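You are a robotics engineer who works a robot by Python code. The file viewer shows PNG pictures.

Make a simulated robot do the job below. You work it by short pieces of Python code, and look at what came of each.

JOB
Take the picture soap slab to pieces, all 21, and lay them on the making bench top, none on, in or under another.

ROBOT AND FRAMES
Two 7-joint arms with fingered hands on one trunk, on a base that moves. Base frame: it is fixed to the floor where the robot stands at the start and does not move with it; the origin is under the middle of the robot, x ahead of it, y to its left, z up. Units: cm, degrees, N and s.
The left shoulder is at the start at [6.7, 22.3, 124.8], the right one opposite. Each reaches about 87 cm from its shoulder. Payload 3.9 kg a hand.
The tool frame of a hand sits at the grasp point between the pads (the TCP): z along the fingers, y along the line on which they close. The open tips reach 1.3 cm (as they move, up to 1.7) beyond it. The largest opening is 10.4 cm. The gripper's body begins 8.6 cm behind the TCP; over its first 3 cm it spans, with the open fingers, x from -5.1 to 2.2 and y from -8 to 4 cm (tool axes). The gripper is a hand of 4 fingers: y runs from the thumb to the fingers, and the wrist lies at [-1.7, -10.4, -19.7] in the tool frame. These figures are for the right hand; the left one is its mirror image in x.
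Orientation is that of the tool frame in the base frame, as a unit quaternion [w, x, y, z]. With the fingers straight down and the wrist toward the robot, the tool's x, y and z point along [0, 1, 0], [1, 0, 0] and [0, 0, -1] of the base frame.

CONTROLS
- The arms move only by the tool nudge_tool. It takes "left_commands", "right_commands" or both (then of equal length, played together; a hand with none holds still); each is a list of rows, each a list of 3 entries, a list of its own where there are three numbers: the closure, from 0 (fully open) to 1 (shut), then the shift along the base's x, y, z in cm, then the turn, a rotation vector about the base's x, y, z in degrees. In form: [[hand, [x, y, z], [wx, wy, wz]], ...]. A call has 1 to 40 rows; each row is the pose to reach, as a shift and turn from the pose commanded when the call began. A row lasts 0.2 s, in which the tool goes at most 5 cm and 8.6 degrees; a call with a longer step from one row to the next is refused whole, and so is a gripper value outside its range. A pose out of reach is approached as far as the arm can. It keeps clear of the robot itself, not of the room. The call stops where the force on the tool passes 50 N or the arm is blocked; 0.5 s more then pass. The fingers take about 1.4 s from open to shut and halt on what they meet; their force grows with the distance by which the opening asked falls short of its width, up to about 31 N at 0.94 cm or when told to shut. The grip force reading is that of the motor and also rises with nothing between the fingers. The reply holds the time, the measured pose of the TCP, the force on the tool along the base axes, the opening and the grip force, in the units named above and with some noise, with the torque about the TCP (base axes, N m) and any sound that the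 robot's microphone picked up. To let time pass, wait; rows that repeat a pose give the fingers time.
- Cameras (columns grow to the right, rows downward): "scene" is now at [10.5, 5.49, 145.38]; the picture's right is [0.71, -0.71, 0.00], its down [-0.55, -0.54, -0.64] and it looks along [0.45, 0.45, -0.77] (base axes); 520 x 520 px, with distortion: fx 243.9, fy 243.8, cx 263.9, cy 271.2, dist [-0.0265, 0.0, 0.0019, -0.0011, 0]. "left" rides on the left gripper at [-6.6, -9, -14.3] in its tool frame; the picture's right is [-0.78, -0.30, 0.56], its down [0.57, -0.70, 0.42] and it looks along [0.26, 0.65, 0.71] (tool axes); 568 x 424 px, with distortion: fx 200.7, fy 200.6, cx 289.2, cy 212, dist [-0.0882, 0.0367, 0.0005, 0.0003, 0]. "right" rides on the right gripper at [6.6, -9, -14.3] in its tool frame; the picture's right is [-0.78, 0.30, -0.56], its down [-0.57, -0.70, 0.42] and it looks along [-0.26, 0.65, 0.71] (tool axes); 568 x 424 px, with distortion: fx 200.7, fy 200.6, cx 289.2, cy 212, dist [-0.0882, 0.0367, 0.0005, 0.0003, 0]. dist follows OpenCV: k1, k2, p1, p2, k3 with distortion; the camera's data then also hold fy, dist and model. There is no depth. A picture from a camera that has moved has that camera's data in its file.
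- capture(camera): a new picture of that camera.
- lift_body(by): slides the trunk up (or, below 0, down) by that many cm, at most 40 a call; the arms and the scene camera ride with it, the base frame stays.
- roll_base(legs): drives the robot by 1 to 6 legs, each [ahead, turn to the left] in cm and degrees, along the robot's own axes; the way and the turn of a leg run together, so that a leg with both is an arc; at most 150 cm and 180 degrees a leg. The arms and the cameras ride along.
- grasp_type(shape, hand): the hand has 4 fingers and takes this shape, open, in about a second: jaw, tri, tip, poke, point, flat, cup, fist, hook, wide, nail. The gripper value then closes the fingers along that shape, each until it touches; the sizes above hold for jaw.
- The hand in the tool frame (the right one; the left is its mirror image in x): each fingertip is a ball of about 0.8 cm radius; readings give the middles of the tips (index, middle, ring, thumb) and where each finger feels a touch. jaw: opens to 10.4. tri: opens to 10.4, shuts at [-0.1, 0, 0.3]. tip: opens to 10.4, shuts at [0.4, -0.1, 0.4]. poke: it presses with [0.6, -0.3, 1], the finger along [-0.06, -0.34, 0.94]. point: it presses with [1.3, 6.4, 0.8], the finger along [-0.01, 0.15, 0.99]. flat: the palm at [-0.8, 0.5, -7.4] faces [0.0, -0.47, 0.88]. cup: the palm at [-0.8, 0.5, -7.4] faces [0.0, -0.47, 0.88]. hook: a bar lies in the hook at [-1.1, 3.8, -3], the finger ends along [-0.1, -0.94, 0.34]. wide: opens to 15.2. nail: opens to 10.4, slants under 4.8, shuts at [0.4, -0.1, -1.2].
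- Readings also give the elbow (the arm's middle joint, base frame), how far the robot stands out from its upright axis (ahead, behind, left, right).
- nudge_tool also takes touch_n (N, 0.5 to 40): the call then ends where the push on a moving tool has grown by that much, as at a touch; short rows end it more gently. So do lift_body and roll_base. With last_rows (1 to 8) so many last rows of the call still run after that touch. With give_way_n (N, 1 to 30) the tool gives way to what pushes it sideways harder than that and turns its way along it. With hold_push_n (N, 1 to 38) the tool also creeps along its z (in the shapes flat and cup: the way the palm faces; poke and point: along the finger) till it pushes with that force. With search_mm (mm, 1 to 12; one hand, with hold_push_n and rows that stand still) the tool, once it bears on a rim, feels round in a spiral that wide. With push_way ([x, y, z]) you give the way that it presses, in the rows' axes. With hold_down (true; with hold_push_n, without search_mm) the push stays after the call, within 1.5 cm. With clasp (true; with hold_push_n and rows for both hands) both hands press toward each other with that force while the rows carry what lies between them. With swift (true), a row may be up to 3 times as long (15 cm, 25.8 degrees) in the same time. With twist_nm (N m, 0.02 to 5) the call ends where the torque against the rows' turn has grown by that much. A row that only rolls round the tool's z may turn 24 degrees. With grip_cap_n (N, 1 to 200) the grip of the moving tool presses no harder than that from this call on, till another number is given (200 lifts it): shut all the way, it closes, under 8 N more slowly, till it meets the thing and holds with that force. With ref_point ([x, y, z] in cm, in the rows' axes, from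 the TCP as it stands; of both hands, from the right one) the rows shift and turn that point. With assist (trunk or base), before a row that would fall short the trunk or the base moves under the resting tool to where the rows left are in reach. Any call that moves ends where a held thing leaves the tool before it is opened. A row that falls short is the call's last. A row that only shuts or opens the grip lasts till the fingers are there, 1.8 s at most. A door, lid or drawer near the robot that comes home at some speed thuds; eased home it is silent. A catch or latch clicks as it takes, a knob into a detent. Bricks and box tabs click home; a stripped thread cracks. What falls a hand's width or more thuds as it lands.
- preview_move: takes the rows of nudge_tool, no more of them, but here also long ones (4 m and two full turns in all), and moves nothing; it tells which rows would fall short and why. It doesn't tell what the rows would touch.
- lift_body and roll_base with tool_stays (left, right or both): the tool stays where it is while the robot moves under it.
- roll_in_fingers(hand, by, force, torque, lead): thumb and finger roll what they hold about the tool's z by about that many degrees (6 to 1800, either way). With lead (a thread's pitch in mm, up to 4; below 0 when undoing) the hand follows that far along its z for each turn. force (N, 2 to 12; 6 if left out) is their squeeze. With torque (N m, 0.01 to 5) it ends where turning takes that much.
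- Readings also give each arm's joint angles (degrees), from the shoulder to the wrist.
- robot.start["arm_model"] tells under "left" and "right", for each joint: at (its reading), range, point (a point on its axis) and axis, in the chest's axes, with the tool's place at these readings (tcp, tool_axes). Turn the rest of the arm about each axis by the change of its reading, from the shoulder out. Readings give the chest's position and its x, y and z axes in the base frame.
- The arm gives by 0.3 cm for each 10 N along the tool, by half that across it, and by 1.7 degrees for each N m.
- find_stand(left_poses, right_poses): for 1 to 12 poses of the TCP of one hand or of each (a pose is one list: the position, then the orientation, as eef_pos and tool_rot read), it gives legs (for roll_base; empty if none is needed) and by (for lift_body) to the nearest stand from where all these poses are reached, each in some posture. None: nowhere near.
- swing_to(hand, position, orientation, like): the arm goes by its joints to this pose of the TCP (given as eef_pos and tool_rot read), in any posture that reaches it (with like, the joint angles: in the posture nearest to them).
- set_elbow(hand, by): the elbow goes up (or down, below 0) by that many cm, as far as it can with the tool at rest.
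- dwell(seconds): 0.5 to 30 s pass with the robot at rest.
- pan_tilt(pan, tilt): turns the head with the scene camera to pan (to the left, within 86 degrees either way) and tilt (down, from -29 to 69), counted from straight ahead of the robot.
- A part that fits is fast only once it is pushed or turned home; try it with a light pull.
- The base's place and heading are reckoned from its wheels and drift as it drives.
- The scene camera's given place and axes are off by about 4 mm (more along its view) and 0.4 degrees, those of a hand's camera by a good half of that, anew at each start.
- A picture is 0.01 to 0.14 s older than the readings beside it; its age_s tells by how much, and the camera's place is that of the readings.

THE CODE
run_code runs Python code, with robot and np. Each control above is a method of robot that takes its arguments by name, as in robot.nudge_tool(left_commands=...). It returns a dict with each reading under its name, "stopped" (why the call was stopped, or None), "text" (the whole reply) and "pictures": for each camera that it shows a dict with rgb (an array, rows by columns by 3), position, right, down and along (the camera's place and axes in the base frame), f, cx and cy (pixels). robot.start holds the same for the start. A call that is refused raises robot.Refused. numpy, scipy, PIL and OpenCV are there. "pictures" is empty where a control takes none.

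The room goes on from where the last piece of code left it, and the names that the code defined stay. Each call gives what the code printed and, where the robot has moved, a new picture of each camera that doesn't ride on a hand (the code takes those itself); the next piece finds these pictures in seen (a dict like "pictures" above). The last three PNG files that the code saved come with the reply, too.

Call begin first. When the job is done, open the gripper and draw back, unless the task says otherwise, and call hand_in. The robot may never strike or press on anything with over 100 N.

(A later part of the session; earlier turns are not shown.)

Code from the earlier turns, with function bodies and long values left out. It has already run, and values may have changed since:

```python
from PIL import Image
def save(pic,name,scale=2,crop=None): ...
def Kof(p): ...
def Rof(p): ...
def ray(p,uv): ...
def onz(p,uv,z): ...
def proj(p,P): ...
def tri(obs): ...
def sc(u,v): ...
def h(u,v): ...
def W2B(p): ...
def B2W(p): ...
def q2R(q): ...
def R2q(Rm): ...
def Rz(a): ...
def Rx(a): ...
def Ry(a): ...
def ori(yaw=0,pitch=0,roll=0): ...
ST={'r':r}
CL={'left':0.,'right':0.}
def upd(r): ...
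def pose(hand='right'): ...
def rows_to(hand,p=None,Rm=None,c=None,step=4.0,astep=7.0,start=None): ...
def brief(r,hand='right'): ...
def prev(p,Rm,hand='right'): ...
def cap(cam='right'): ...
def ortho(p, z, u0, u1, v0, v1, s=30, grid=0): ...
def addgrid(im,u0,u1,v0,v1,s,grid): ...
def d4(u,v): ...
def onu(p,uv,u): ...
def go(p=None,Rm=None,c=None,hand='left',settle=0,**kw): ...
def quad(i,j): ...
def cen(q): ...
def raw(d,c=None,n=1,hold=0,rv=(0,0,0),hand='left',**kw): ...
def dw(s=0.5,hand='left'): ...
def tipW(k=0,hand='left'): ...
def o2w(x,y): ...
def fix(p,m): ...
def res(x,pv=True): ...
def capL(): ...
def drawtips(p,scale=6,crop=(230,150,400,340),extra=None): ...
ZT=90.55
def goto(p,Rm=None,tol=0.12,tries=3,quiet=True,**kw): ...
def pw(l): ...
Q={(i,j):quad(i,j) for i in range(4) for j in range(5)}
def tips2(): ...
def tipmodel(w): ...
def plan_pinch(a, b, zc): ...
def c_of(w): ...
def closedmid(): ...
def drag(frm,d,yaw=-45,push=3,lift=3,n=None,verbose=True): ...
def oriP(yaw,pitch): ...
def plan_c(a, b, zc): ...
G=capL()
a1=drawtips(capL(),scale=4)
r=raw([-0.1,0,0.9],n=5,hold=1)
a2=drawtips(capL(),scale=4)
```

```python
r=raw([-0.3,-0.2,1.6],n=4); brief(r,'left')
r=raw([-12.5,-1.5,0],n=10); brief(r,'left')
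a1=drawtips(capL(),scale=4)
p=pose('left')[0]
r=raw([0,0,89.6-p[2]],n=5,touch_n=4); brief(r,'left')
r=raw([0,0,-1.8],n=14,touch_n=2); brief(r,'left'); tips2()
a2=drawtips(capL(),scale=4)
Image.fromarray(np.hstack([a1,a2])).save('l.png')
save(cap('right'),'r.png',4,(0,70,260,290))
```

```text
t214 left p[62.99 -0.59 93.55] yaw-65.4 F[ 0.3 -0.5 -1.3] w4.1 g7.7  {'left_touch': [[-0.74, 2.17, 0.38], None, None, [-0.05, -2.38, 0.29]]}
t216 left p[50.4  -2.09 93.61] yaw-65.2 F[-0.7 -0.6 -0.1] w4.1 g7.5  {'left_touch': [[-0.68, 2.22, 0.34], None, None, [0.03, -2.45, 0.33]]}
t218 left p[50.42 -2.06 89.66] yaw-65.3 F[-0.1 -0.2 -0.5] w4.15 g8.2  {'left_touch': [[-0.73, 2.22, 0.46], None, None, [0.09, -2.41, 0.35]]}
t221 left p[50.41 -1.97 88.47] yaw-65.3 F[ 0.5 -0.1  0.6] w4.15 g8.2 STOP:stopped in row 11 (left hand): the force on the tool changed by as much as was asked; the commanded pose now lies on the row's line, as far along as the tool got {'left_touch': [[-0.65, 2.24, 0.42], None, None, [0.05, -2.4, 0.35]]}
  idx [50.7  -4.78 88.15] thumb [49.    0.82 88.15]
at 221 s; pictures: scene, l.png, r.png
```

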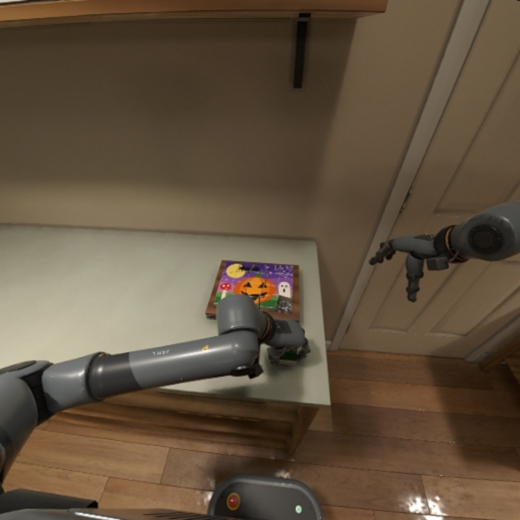

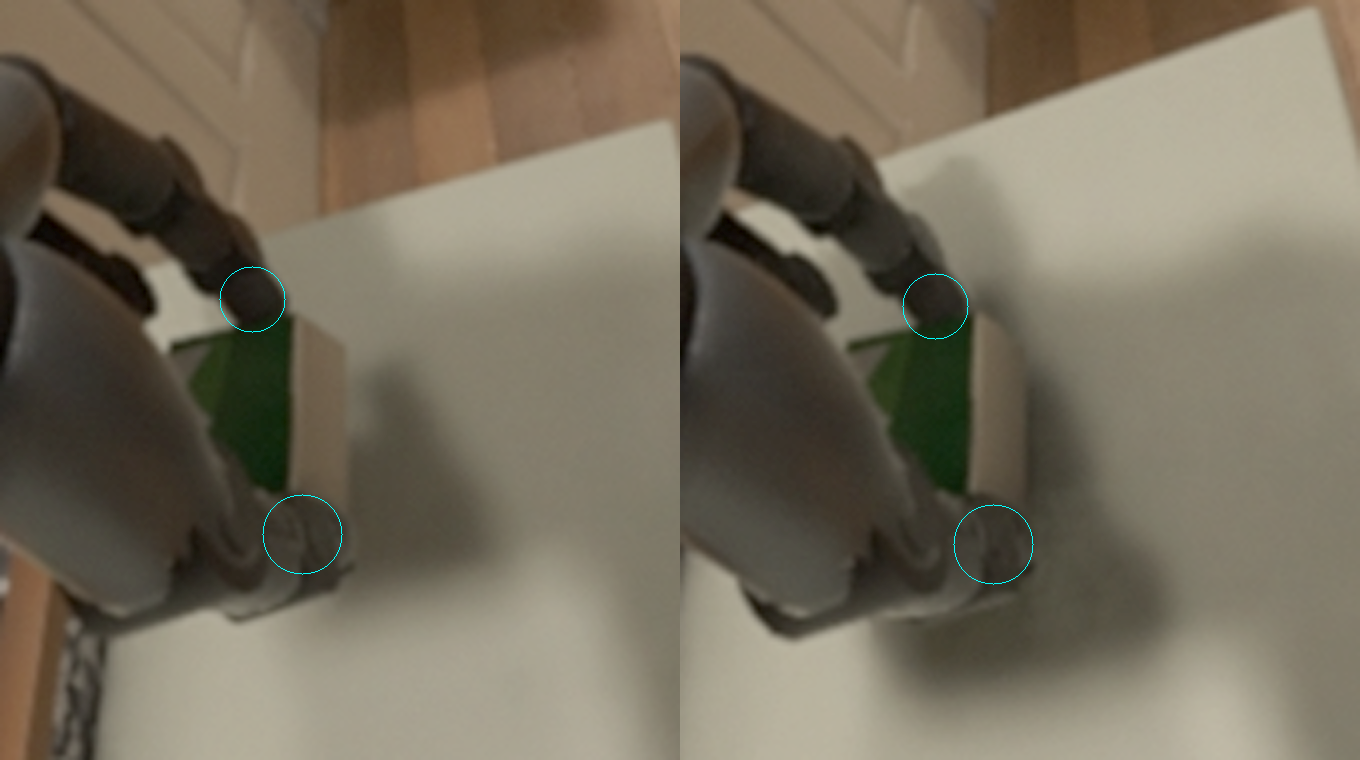

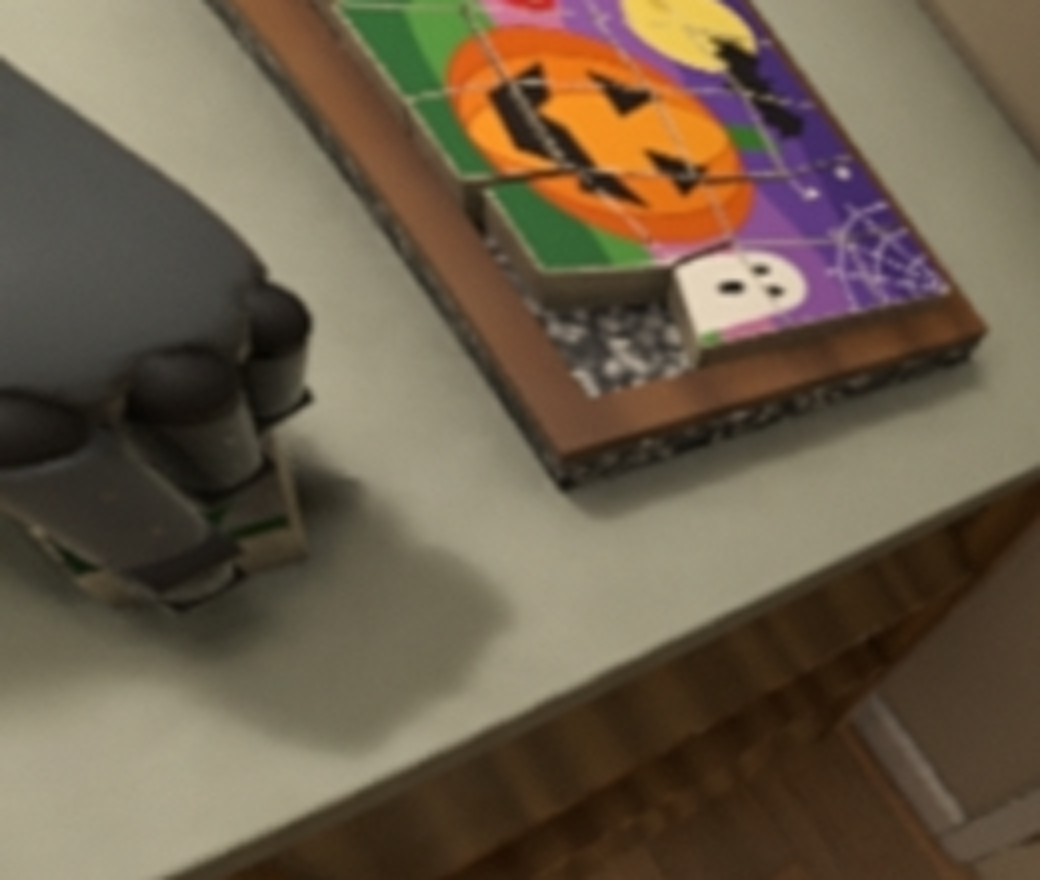

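```python
r=raw([0,0,0],c=c_of(5.8),hold=1); brief(r,'left')
r=raw([0,0,8],n=4); brief(r,'left')
def look(p=(70,14,99),yaw=0,name='o.png'):
    global G
    go(p,ori(yaw),settle=2,quiet=True); G=capL()
    Image.fromarray(ortho(G,ZT,58,84,-7,23,36,1)).save(name)
r=raw([0,0,0],c=0.0,hold=1)
look()
```

```text
t222 left p[50.4  -1.96 88.45] yaw-65.3 F[-0.3  0.1 -0.1] w5.9 g0.0  
t224 left p[50.43 -2.22 96.35] yaw-65.3 F[0.4 0.  0. ] w5.9 g0.0
at 233 s; pictures: scene, o.png
```

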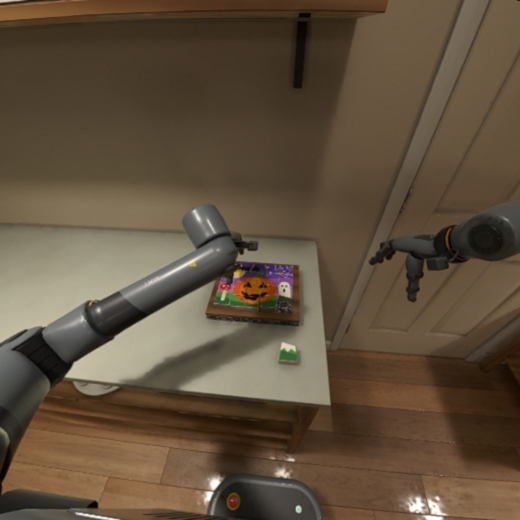

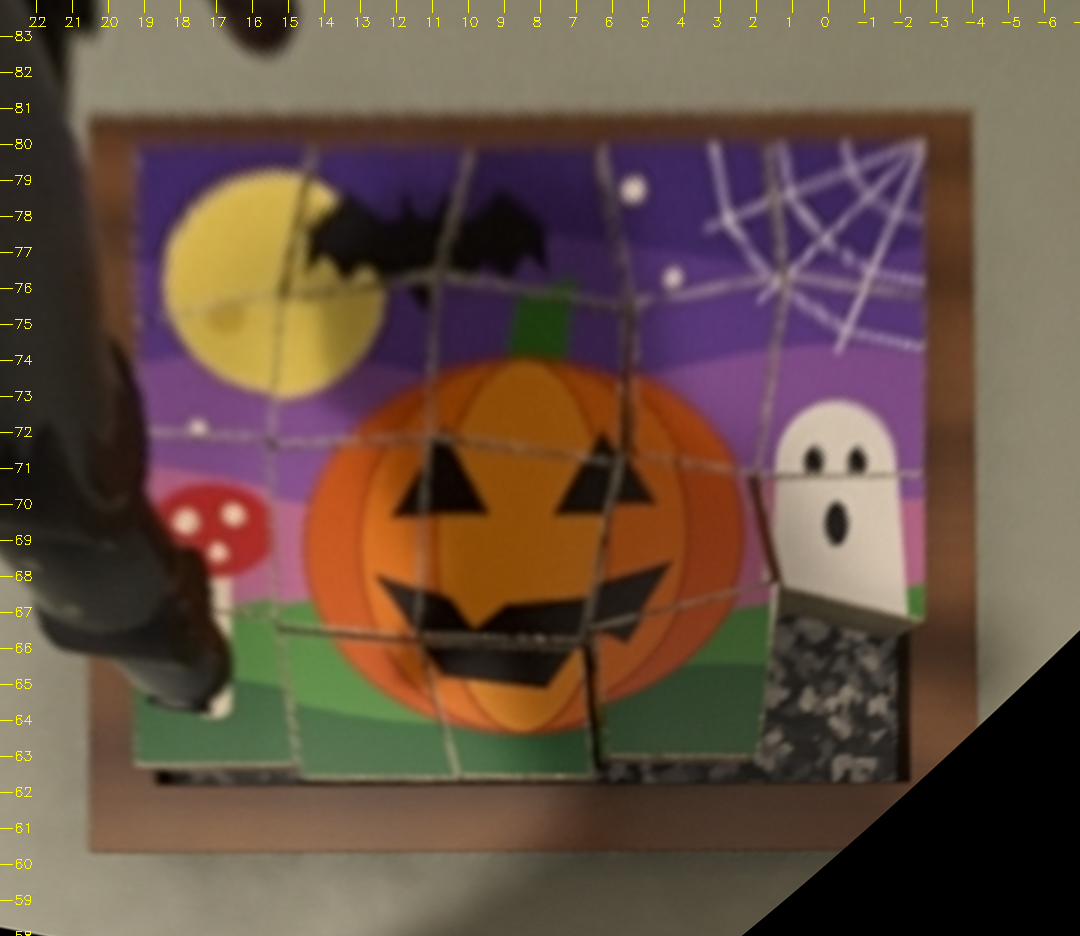

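```python
SH={'s':'tip'}
def shape(s):
    if SH['s']!=s:
        CL['left']=0.; upd(robot.grasp_type(shape=s,hand='left')); SH['s']=s
        if s=='point': raw([0,0,0],hold=3)
def drag(frm,d,yaw=0,push=3,verbose=True):
    shape('point'); Rm=oriP(yaw,10)
    P=np.r_[frm,ZT+0.55]-Rm@np.array([-1.27,6.33,0.0])
    go(P+[0,0,4],Rm,quiet=True); goto(P+[0,0,0.8],Rm,tol=0.2)
    r=raw([0,0,-1.3],n=8,touch_n=2.5); t0=tipW(0)
    n=int(max(4,np.linalg.norm(d)/0.3)); dB=W2B([d[0],d[1],0])
    rows=[[0.,[0,0,0],[0,0,0]]]*2+[[0.,(dB*i/n).tolist(),[0,0,0]] for i in range(1,n+1)]
    r=upd(robot.nudge_tool(left_commands=rows+[rows[-1]],hold_push_n=push,push_way=[0,0,-1]))
    if verbose: print('drag',np.round(t0,2),'->',np.round(tipW(0),2)); brief(r,'left')
    r=raw([0,0,4],n=3)
    if r['stopped']: print(r['stopped']); r=raw([0,0,3],n=2)
drag([64.6,4.3],[-0.55,-2.5],yaw=10)
shape('tip'); look()
```

```text
drag [64.6   4.03 91.13] -> [64.13  1.51 91.23]
t245 left p[57.78  1.77 90.13] yaw9.9 F[0.3 1.2 3.1] w9.61 g0.1  {'left_touch': [[-1.28, 6.17, 0.56], None, None, None]}
at 249 s; pictures: scene, o.png
```

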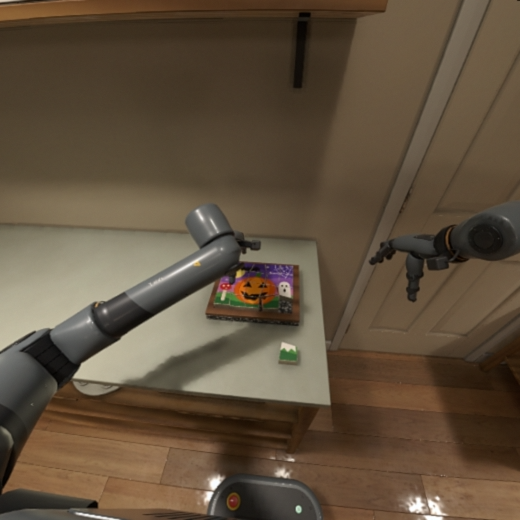

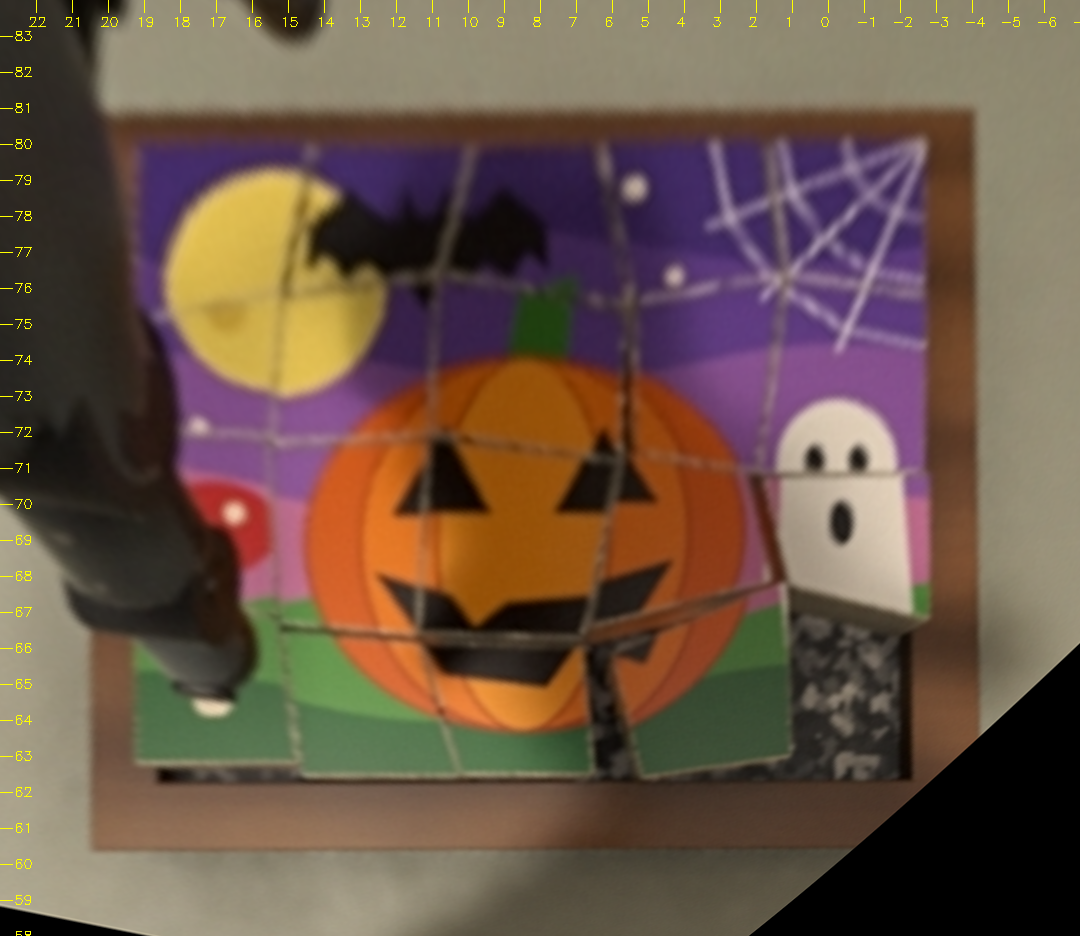

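```python
def drag(frm,ds,yaw=0,push=3,verbose=True):
    shape('point'); Rm=oriP(yaw,10)
    P=np.r_[frm,ZT+0.55]-Rm@np.array([-1.27,6.33,0.0])
    go(P+[0,0,4],Rm,quiet=True); goto(P+[0,0,0.8],Rm,tol=0.2)
    r=raw([0,0,-1.3],n=8,touch_n=2.5); t0=tipW(0)
    rows=[[0.,[0,0,0],[0,0,0]]]*2; cur=np.zeros(3)
    for d in np.atleast_2d(ds):
        n=int(max(3,np.linalg.norm(d)/0.3)); dB=W2B([d[0],d[1],0])
        rows=rows+[[0.,(cur+dB*i/n).tolist(),[0,0,0]] for i in range(1,n+1)]; cur=cur+dB
    r=upd(robot.nudge_tool(left_commands=rows+[rows[-1]],hold_push_n=push,push_way=[0,0,-1]))
    if verbose: print('drag',np.round(t0,2),'->',np.round(tipW(0),2)); brief(r,'left')
    r=raw([0,0,4],n=3)
    if r['stopped']: print(r['stopped']); r=raw([0,0,3],n=2)
drag([65.6,2.4],[[-0.9,0],[-0.4,-2.0]],yaw=10)
shape('tip'); look()
```

```text
drag [65.45  2.51 91.13] -> [63.85  0.59 90.83]
t262 left p[57.83  0.71 89.85] yaw10.0 F[ 0.5 -0.5  1.9] w9.62 g0.0
at 267 s; pictures: scene, o.png
```

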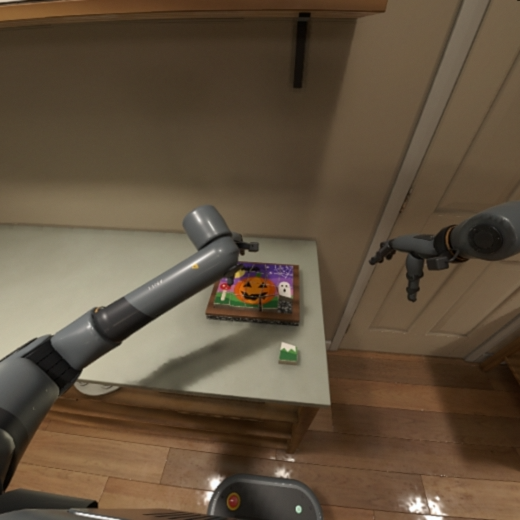

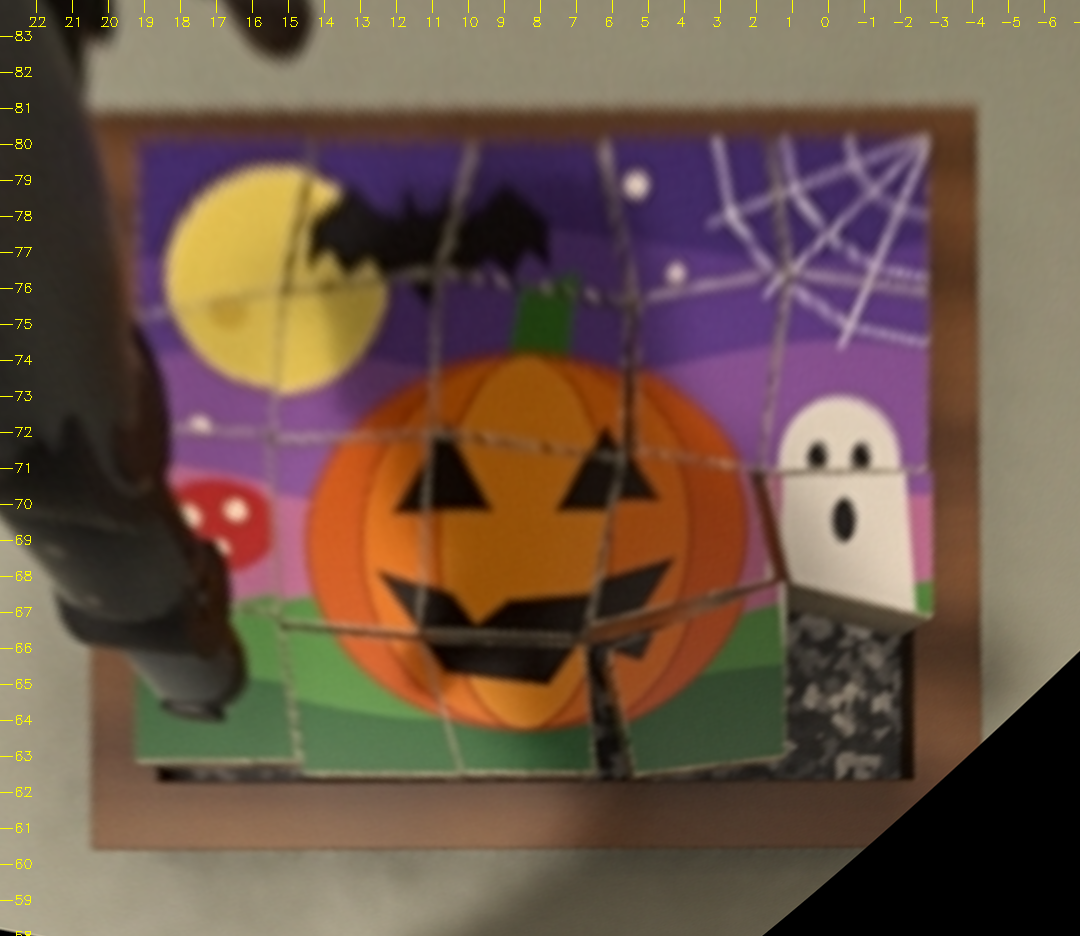

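```python
Q[0,3]=np.array([(62.47,5.4),(62.9,1.2),(67.7,1.3),(65.9,6.2)])
P,Rm,w,yaw=plan_c((62.25,6.22),(63.9,0.6),90.33); print(P,w,yaw)
r=raw([0,0,0],c=c_of(w+1.6),hold=1,grip_cap_n=8)
P1=P+[-0.65,0,0]
goto(P1+[0,0,4],Rm); goto(P1+[0,0,1.3],Rm,quiet=False,tol=0.1); tips2()
e=P1-pose('left')[0]
r=raw(e,n=8,touch_n=3); brief(r,'left'); tips2()
r=raw([0.85,0,0],n=8,touch_n=3); brief(r,'left'); tips2()
G=capL()
Image.fromarray(drawtips(G,extra=np.c_[Q[0,3],np.full(4,ZT)])).save('l.png')
```

```text
[63.55412092  3.50214457 90.67704366] 4.357209233073376 -63.70270845288213
t276 left p[62.91  3.58 91.9 ] yaw-63.7 F[ 1.2 -0.3  0.5] w6.04 g0.2  
  idx [63.54 -0.07 91.47] thumb [61.23  6.99 91.51]
t278 left p[63.17  3.39 90.75] yaw-63.7 F[ 0.1  0.3 -0.7] w6.04 g0.1  
  idx [63.81 -0.26 90.32] thumb [61.5   6.8  90.35]
t280 left p[63.88  3.36 90.86] yaw-63.7 F[-0.3 -0.9 -0.5] w6.06 g0.1  {'left_touch': [None, None, None, [0.7, -3.54, 0.31]]}
  idx [64.52 -0.3  90.43] thumb [61.99  6.78 90.52]
at 280 s; pictures: scene, l.png
```

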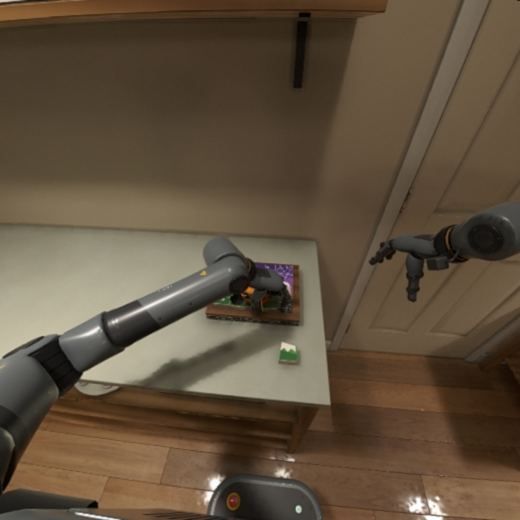

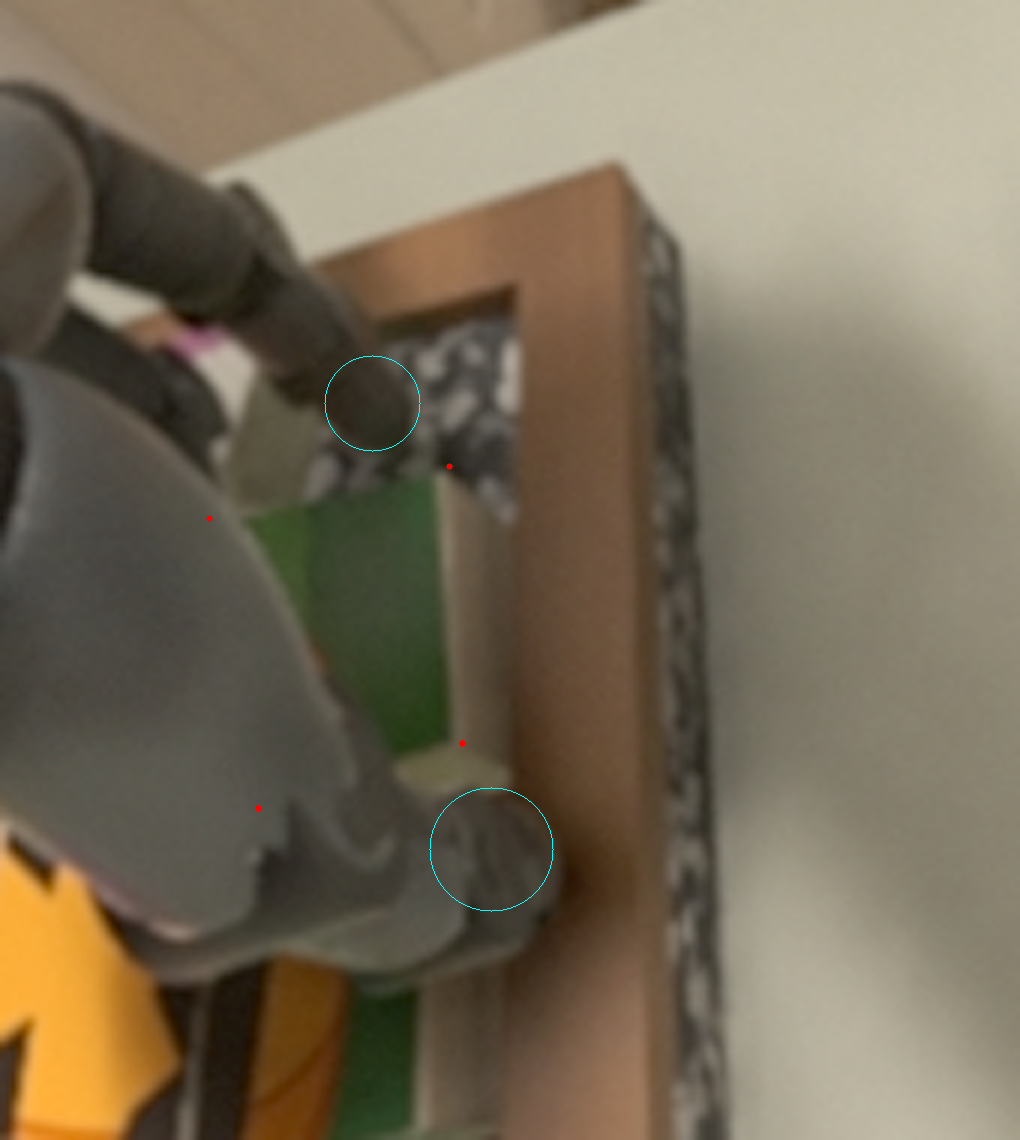

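```python
r=raw([0,0,-0.15],hold=2); brief(r,'left'); tips2()
r=raw([0,0,0],c=1.0,hold=2,grip_cap_n=8); brief(r,'left'); tips2()
dw(); tips2()
a1=drawtips(capL(),scale=4)
r=raw([-0.15,0,0.7],n=4,hold=1); brief(r,'left'); tips2()
a2=drawtips(capL(),scale=4)
Image.fromarray(np.hstack([a1,a2])).save('l.png')
```

```text
t281 left p[63.96  3.51 90.58] yaw-63.7 F[-1.  -0.4  1.9] w5.94 g0.1  {'left_touch': [None, None, None, [0.11, -3.98, 0.8]]}
  idx [64.59 -0.14 90.15] thumb [62.23  6.95 90.37]
t284 left p[63.94  3.52 90.61] yaw-63.7 F[-1.8  0.6  1.1] w3.76 g8.5  {'left_touch': [[-0.59, 1.48, 0.43], None, None, [0.12, -3.23, 0.42]]}
  idx [63.99  1.3  90.16] thumb [62.36  6.68 90.22]
t284 left p[63.94  3.52 90.61] yaw-63.7 F[-1.3  0.4  1.3] w3.76 g8.1  {'left_touch': [[-0.55, 1.55, 0.37], None, None, [0.13, -3.09, 0.44]]}
  idx [63.99  1.3  90.16] thumb [62.36  6.68 90.22]
t286 left p[63.7   3.36 91.18] yaw-63.7 F[-0.3 -2.6  0.4] w2.65 g6.1  {'left_touch': [[-0.47, 1.12, 0.37], None, None, [0.44, -2.53, 0.44]]}
  idx [63.62  1.65 90.85] thumb [62.32  5.7  90.91]
at 286 s; pictures: scene, l.png
```

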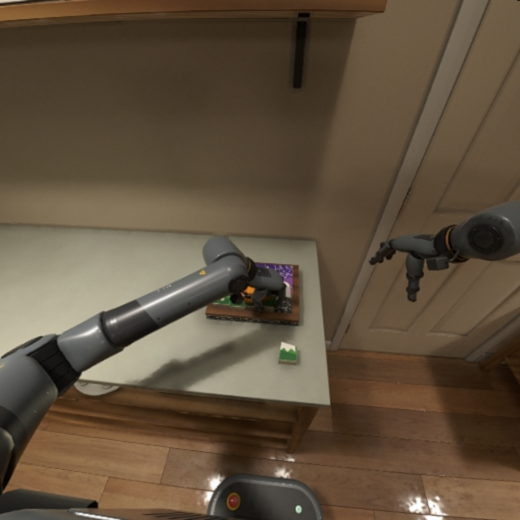

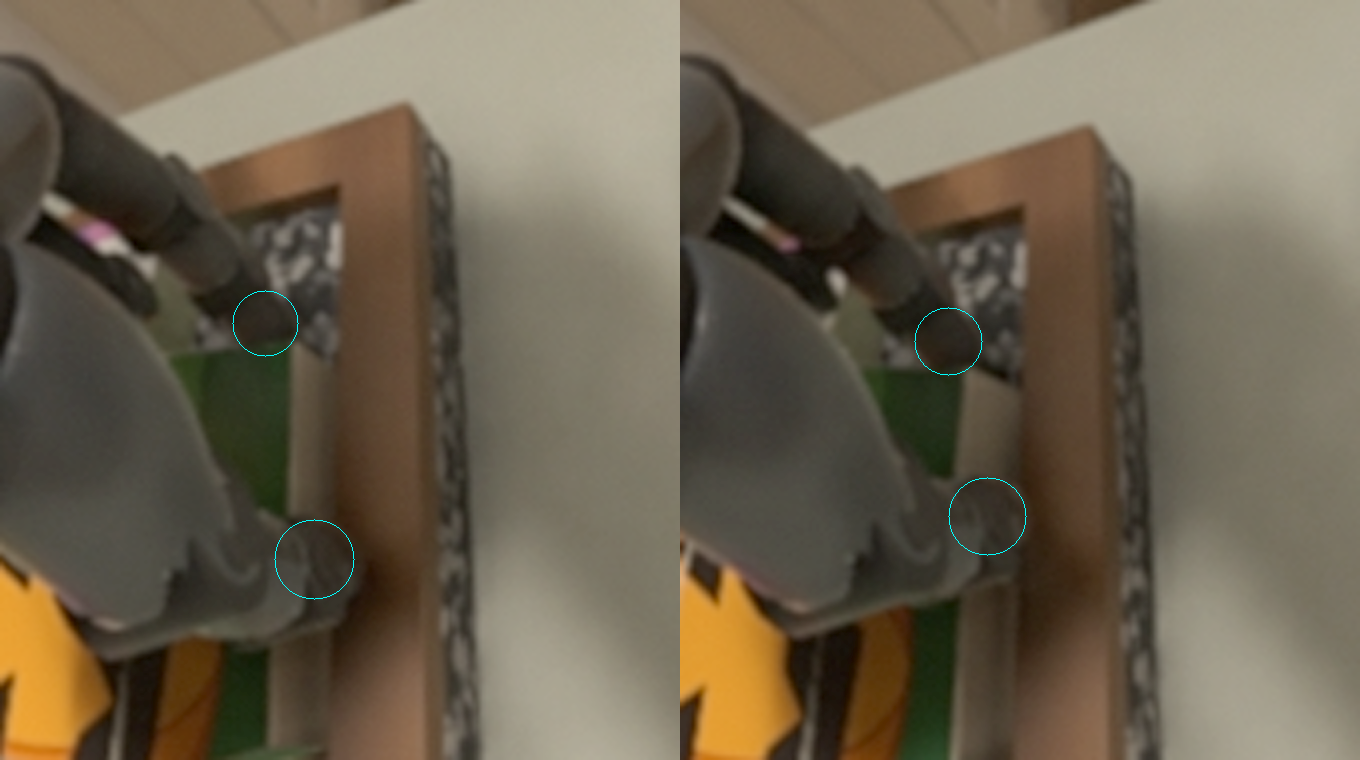

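```python
r=raw([0,0,-0.5],n=3); brief(r,'left')
r=raw([0,0,0],c=c_of(4.6),hold=1); brief(r,'left')
r=raw([-0.3,0,4],n=4); brief(r,'left')
raw([0,0,0],c=0.0,hold=1); look()
```

```text
t287 left p[63.48  3.2  90.9 ] yaw-63.7 F[-3.  -5.2  1.8] w2.12 g8.4  {'left_touch': [[-0.45, 0.87, 0.49], None, None, [0.39, -2.06, 0.31]]}
t290 left p[63.68  3.36 90.92] yaw-63.6 F[ 0.1 -0.   0. ] w4.72 g0.0  
t291 left p[63.33  3.73 94.78] yaw-63.9 F[-0.7 -0.  -1.3] w4.72 g0.1
at 300 s; pictures: scene, o.png
```

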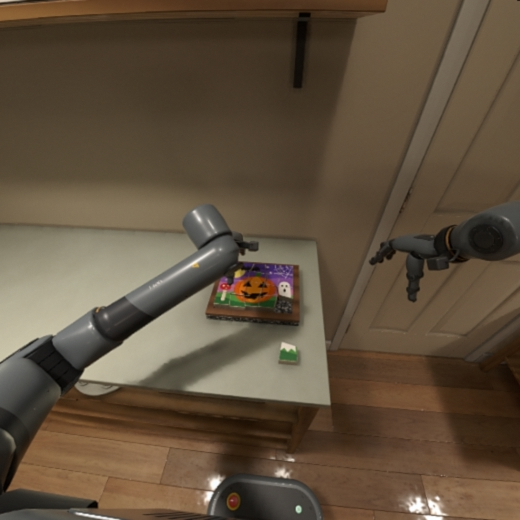

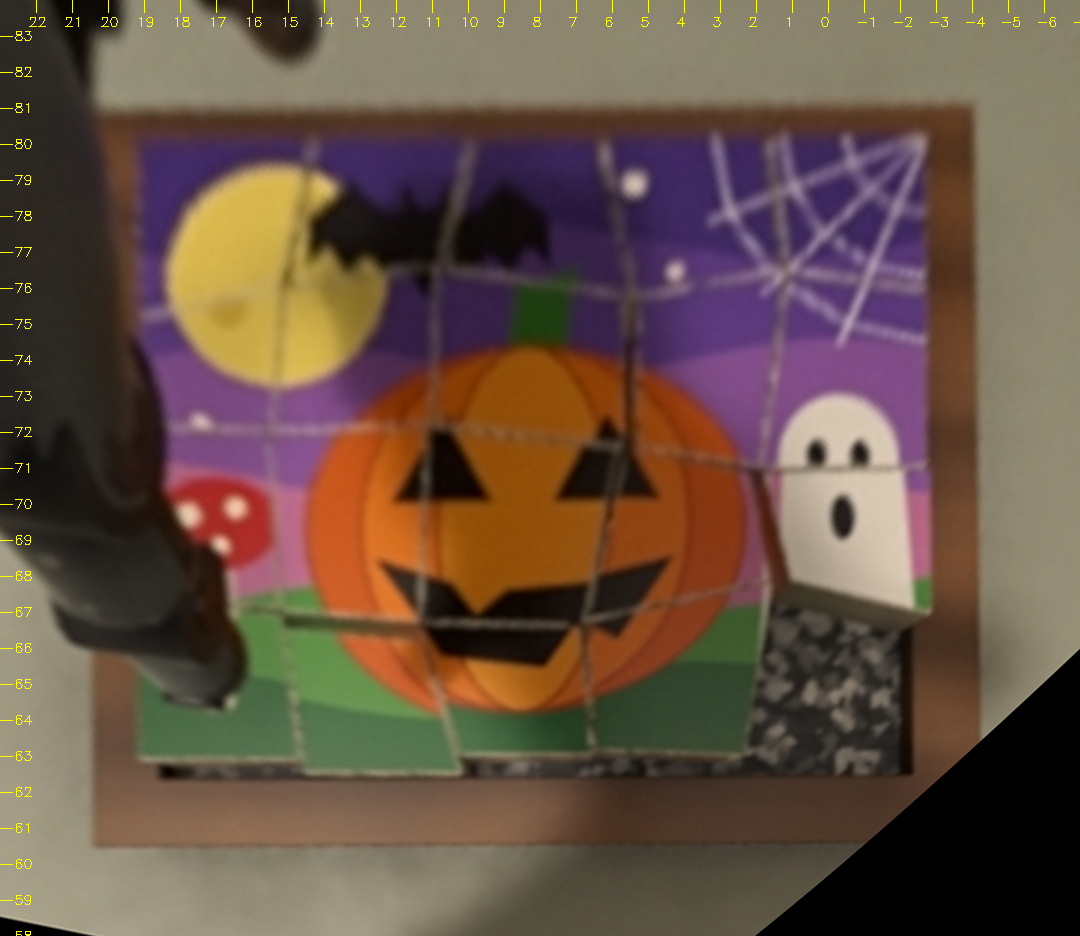

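```python
drag([65.6,4.3],[[-0.9,0],[-0.25,-2.8]],yaw=10,push=6)
shape('tip'); look()
```

```text
drag [65.34  4.34 91.27] -> [64.19  1.57 91.15]
t312 left p[58.    1.79 89.98] yaw10.6 F[1.7 1.  7. ] w9.58 g0.1  {'left_touch': [[-1.18, 6.15, 0.45], None, None, None]}
at 317 s; pictures: scene, o.png
```

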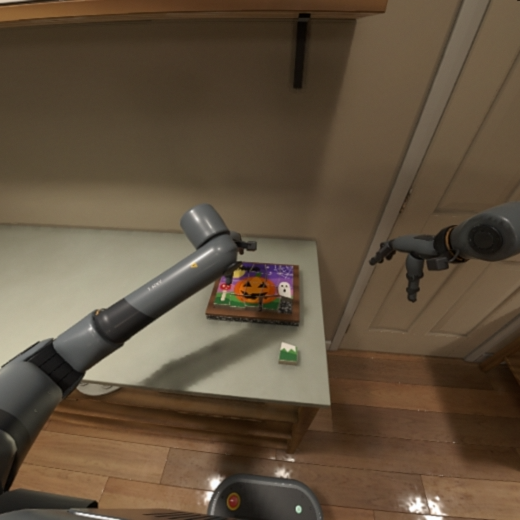

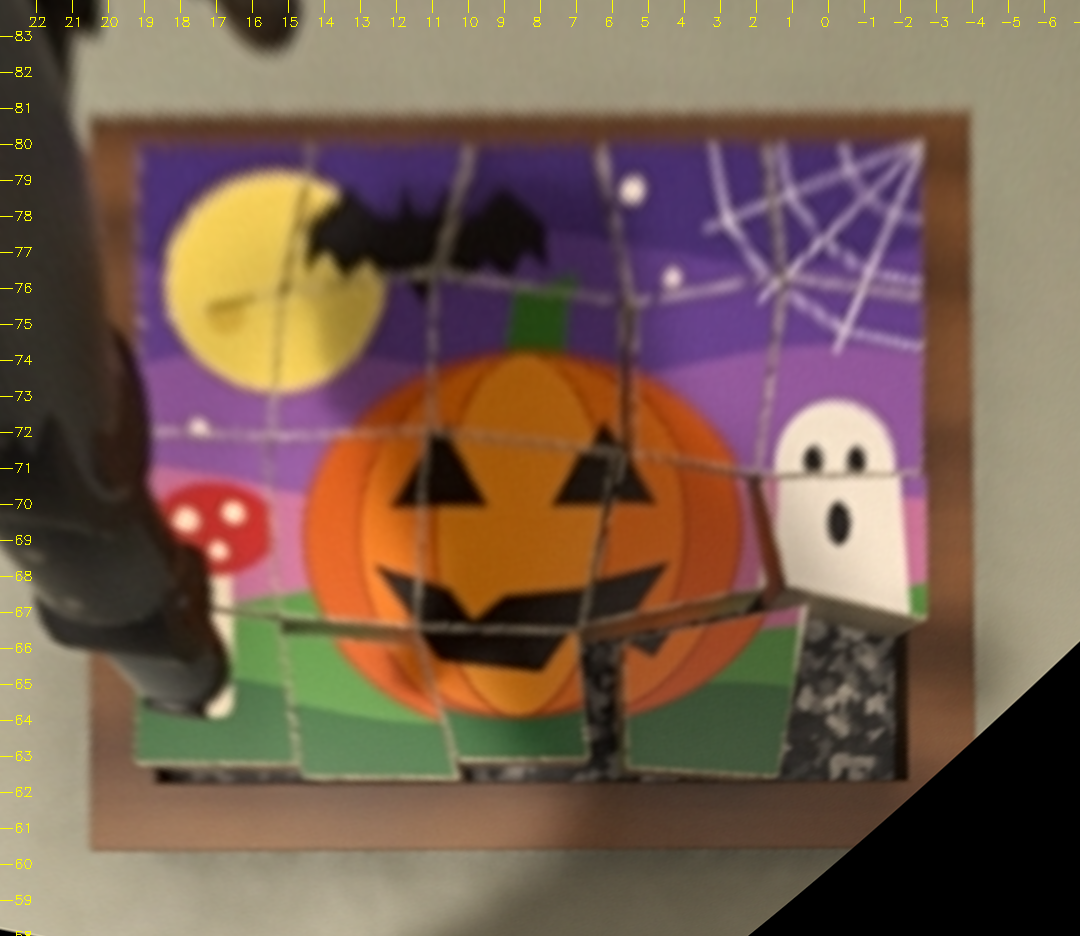

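```python
PT=np.array([-1.27,6.33,0.0])
def fingerto(uv,z,yaw=0,pitch=10,tol=0.1):
    shape('point'); Rm=oriP(yaw,pitch); P=np.r_[uv,z]-Rm@PT
    go(P+[0,0,3.5],Rm,quiet=True); 
    P=np.r_[uv,z]-Rm@np.array(ST['r']['left_fingertips'][0]); goto(P,Rm,tol=tol)
fingerto([64.4,6.05],91.6,yaw=0); tips2()
r=raw([0,0,-1.2],n=9,touch_n=2.5); brief(r,'left'); tips2()
save(capL(),'l.png',5,(200,130,400,300))
```

```text
idx [64.43  6.07 91.63] thumb [60.78  5.46 93.69]
t326 left p[58.25  7.27 89.82] yaw0.1 F[0.6 0.9 2.7] w0.02 g0.0 STOP:stopped in row 8 (left hand): the force on the tool changed by as much as was asked; the commanded pose now lies on the row's line, as far along as the tool got {'left_touch': [[-1.72, 6.41, 0.54], None, None, None]}
  idx [64.41  5.98 90.91] thumb [60.74  5.37 92.94]
at 326 s; pictures: scene, l.png
```

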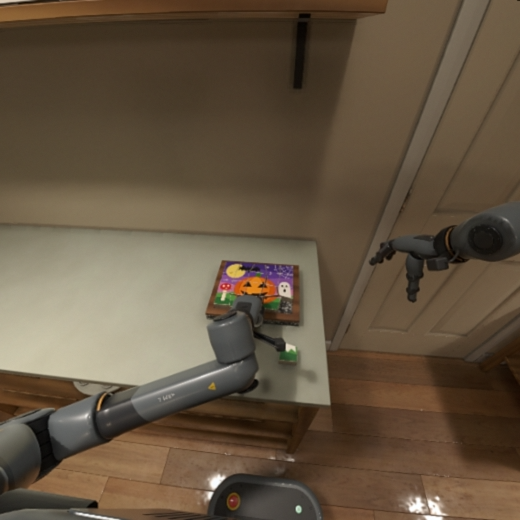

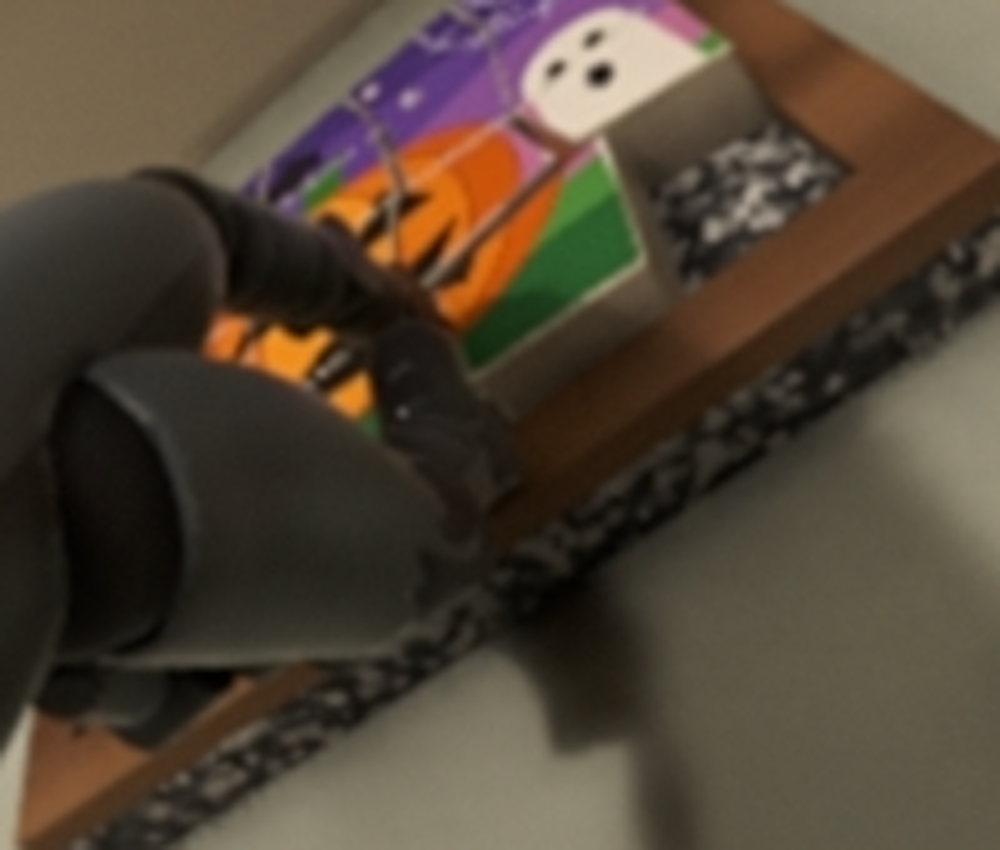

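```python
r=raw([0,-0.3,-0.55],n=5,touch_n=5); brief(r,'left'); tips2()
r=raw([0,-1.6,-0.1],n=10,touch_n=3.5); brief(r,'left'); tips2()
r=raw([0,0.3,0.3]); r=raw([0,0,4],n=3)
shape('tip'); look()
```

```text
t328 left p[58.11  7.31 89.75] yaw-0.1 F[ 0.3 -0.3  2.4] w9.62 g0.0 STOP:stopped in row 5 (left hand): the force on the tool changed by as much as was asked; the commanded pose now lies on the row's line, as far along as the tool got {'left_touch': [[-1.83, 6.71, 0.58], None, None, None]}
  idx [64.24  6.   90.86] thumb [60.58  5.4  92.89]
t329 left p[58.13  7.23 89.76] yaw0.0 F[0.3 0.3 0.1] w9.62 g0.1 STOP:stopped in row 3 (left hand): the force on the tool changed by as much as was asked; the commanded pose now lies on the row's line, as far along as the tool got 
  idx [64.09  6.03 90.77] thumb [60.63  5.33 92.87]
at 334 s; pictures: scene, o.png
```

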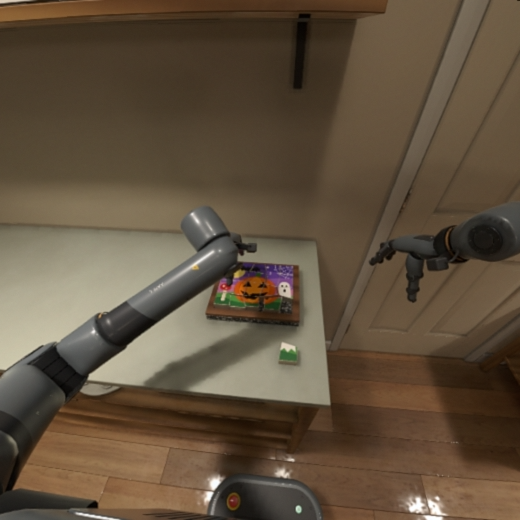

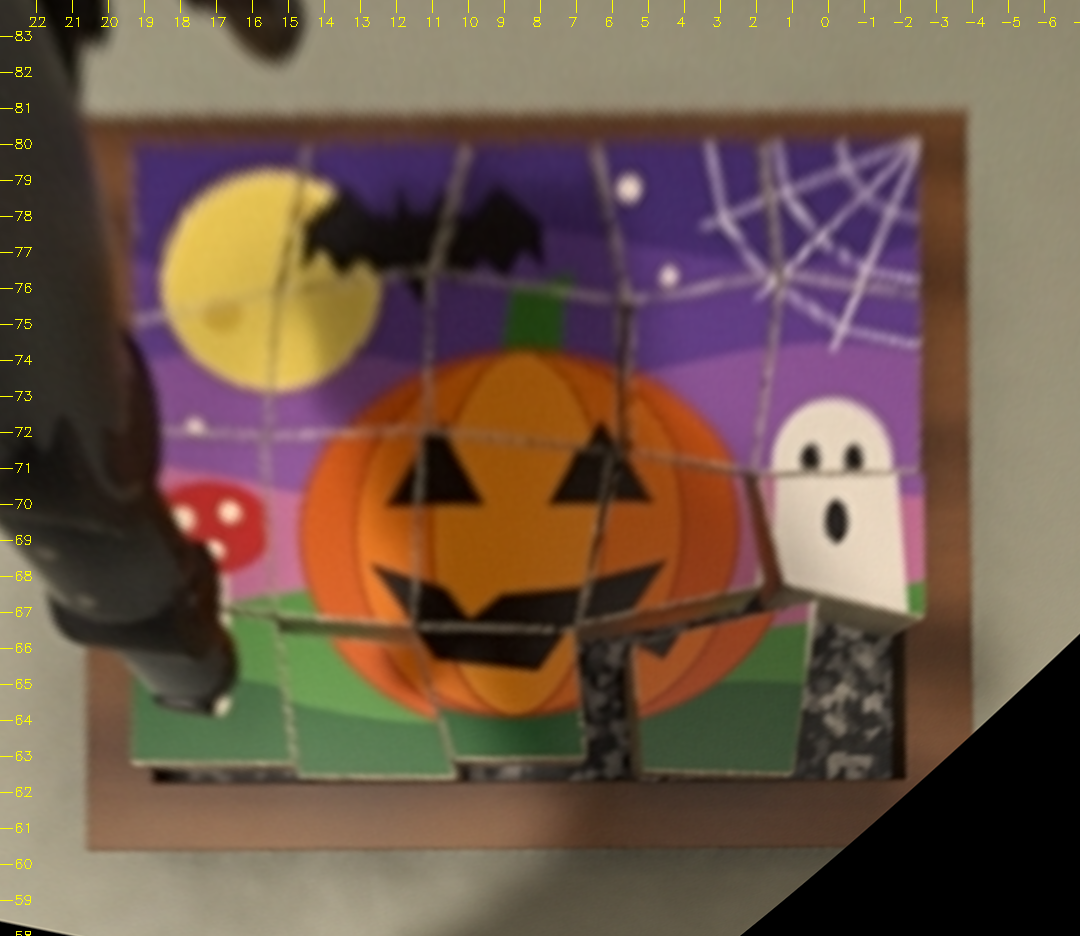

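```python
fingerto([64.4,6.1],91.6,yaw=0); tips2()
r=raw([0,0,-1.35],n=9,touch_n=3); brief(r,'left'); tips2()
r=raw([0,-1.7,0],n=10,touch_n=3); brief(r,'left'); tips2()
r=raw([0,0.3,0.3]); r=raw([0,0,4],n=3)
shape('tip'); look()
```

```text
idx [64.3   6.05 91.55] thumb [60.66  5.48 93.48]
t346 left p[58.08  7.47 89.03] yaw-0.2 F[ 0.9 -0.7  0.1] w9.57 g0.1  {'left_touch': [[-0.52, 6.21, -0.16], None, None, None]}
  idx [64.18  6.15 90.13] thumb [60.63  5.55 92.11]
t348 left p[58.14  5.79 89.  ] yaw0.2 F[-0.2  1.6  1.1] w0.02 g0.1  {'left_touch': [[-1.86, 6.27, -0.2], None, None, None]}
  idx [64.3   4.45 90.12] thumb [60.7   3.9  92.08]
at 353 s; pictures: scene, o.png
```

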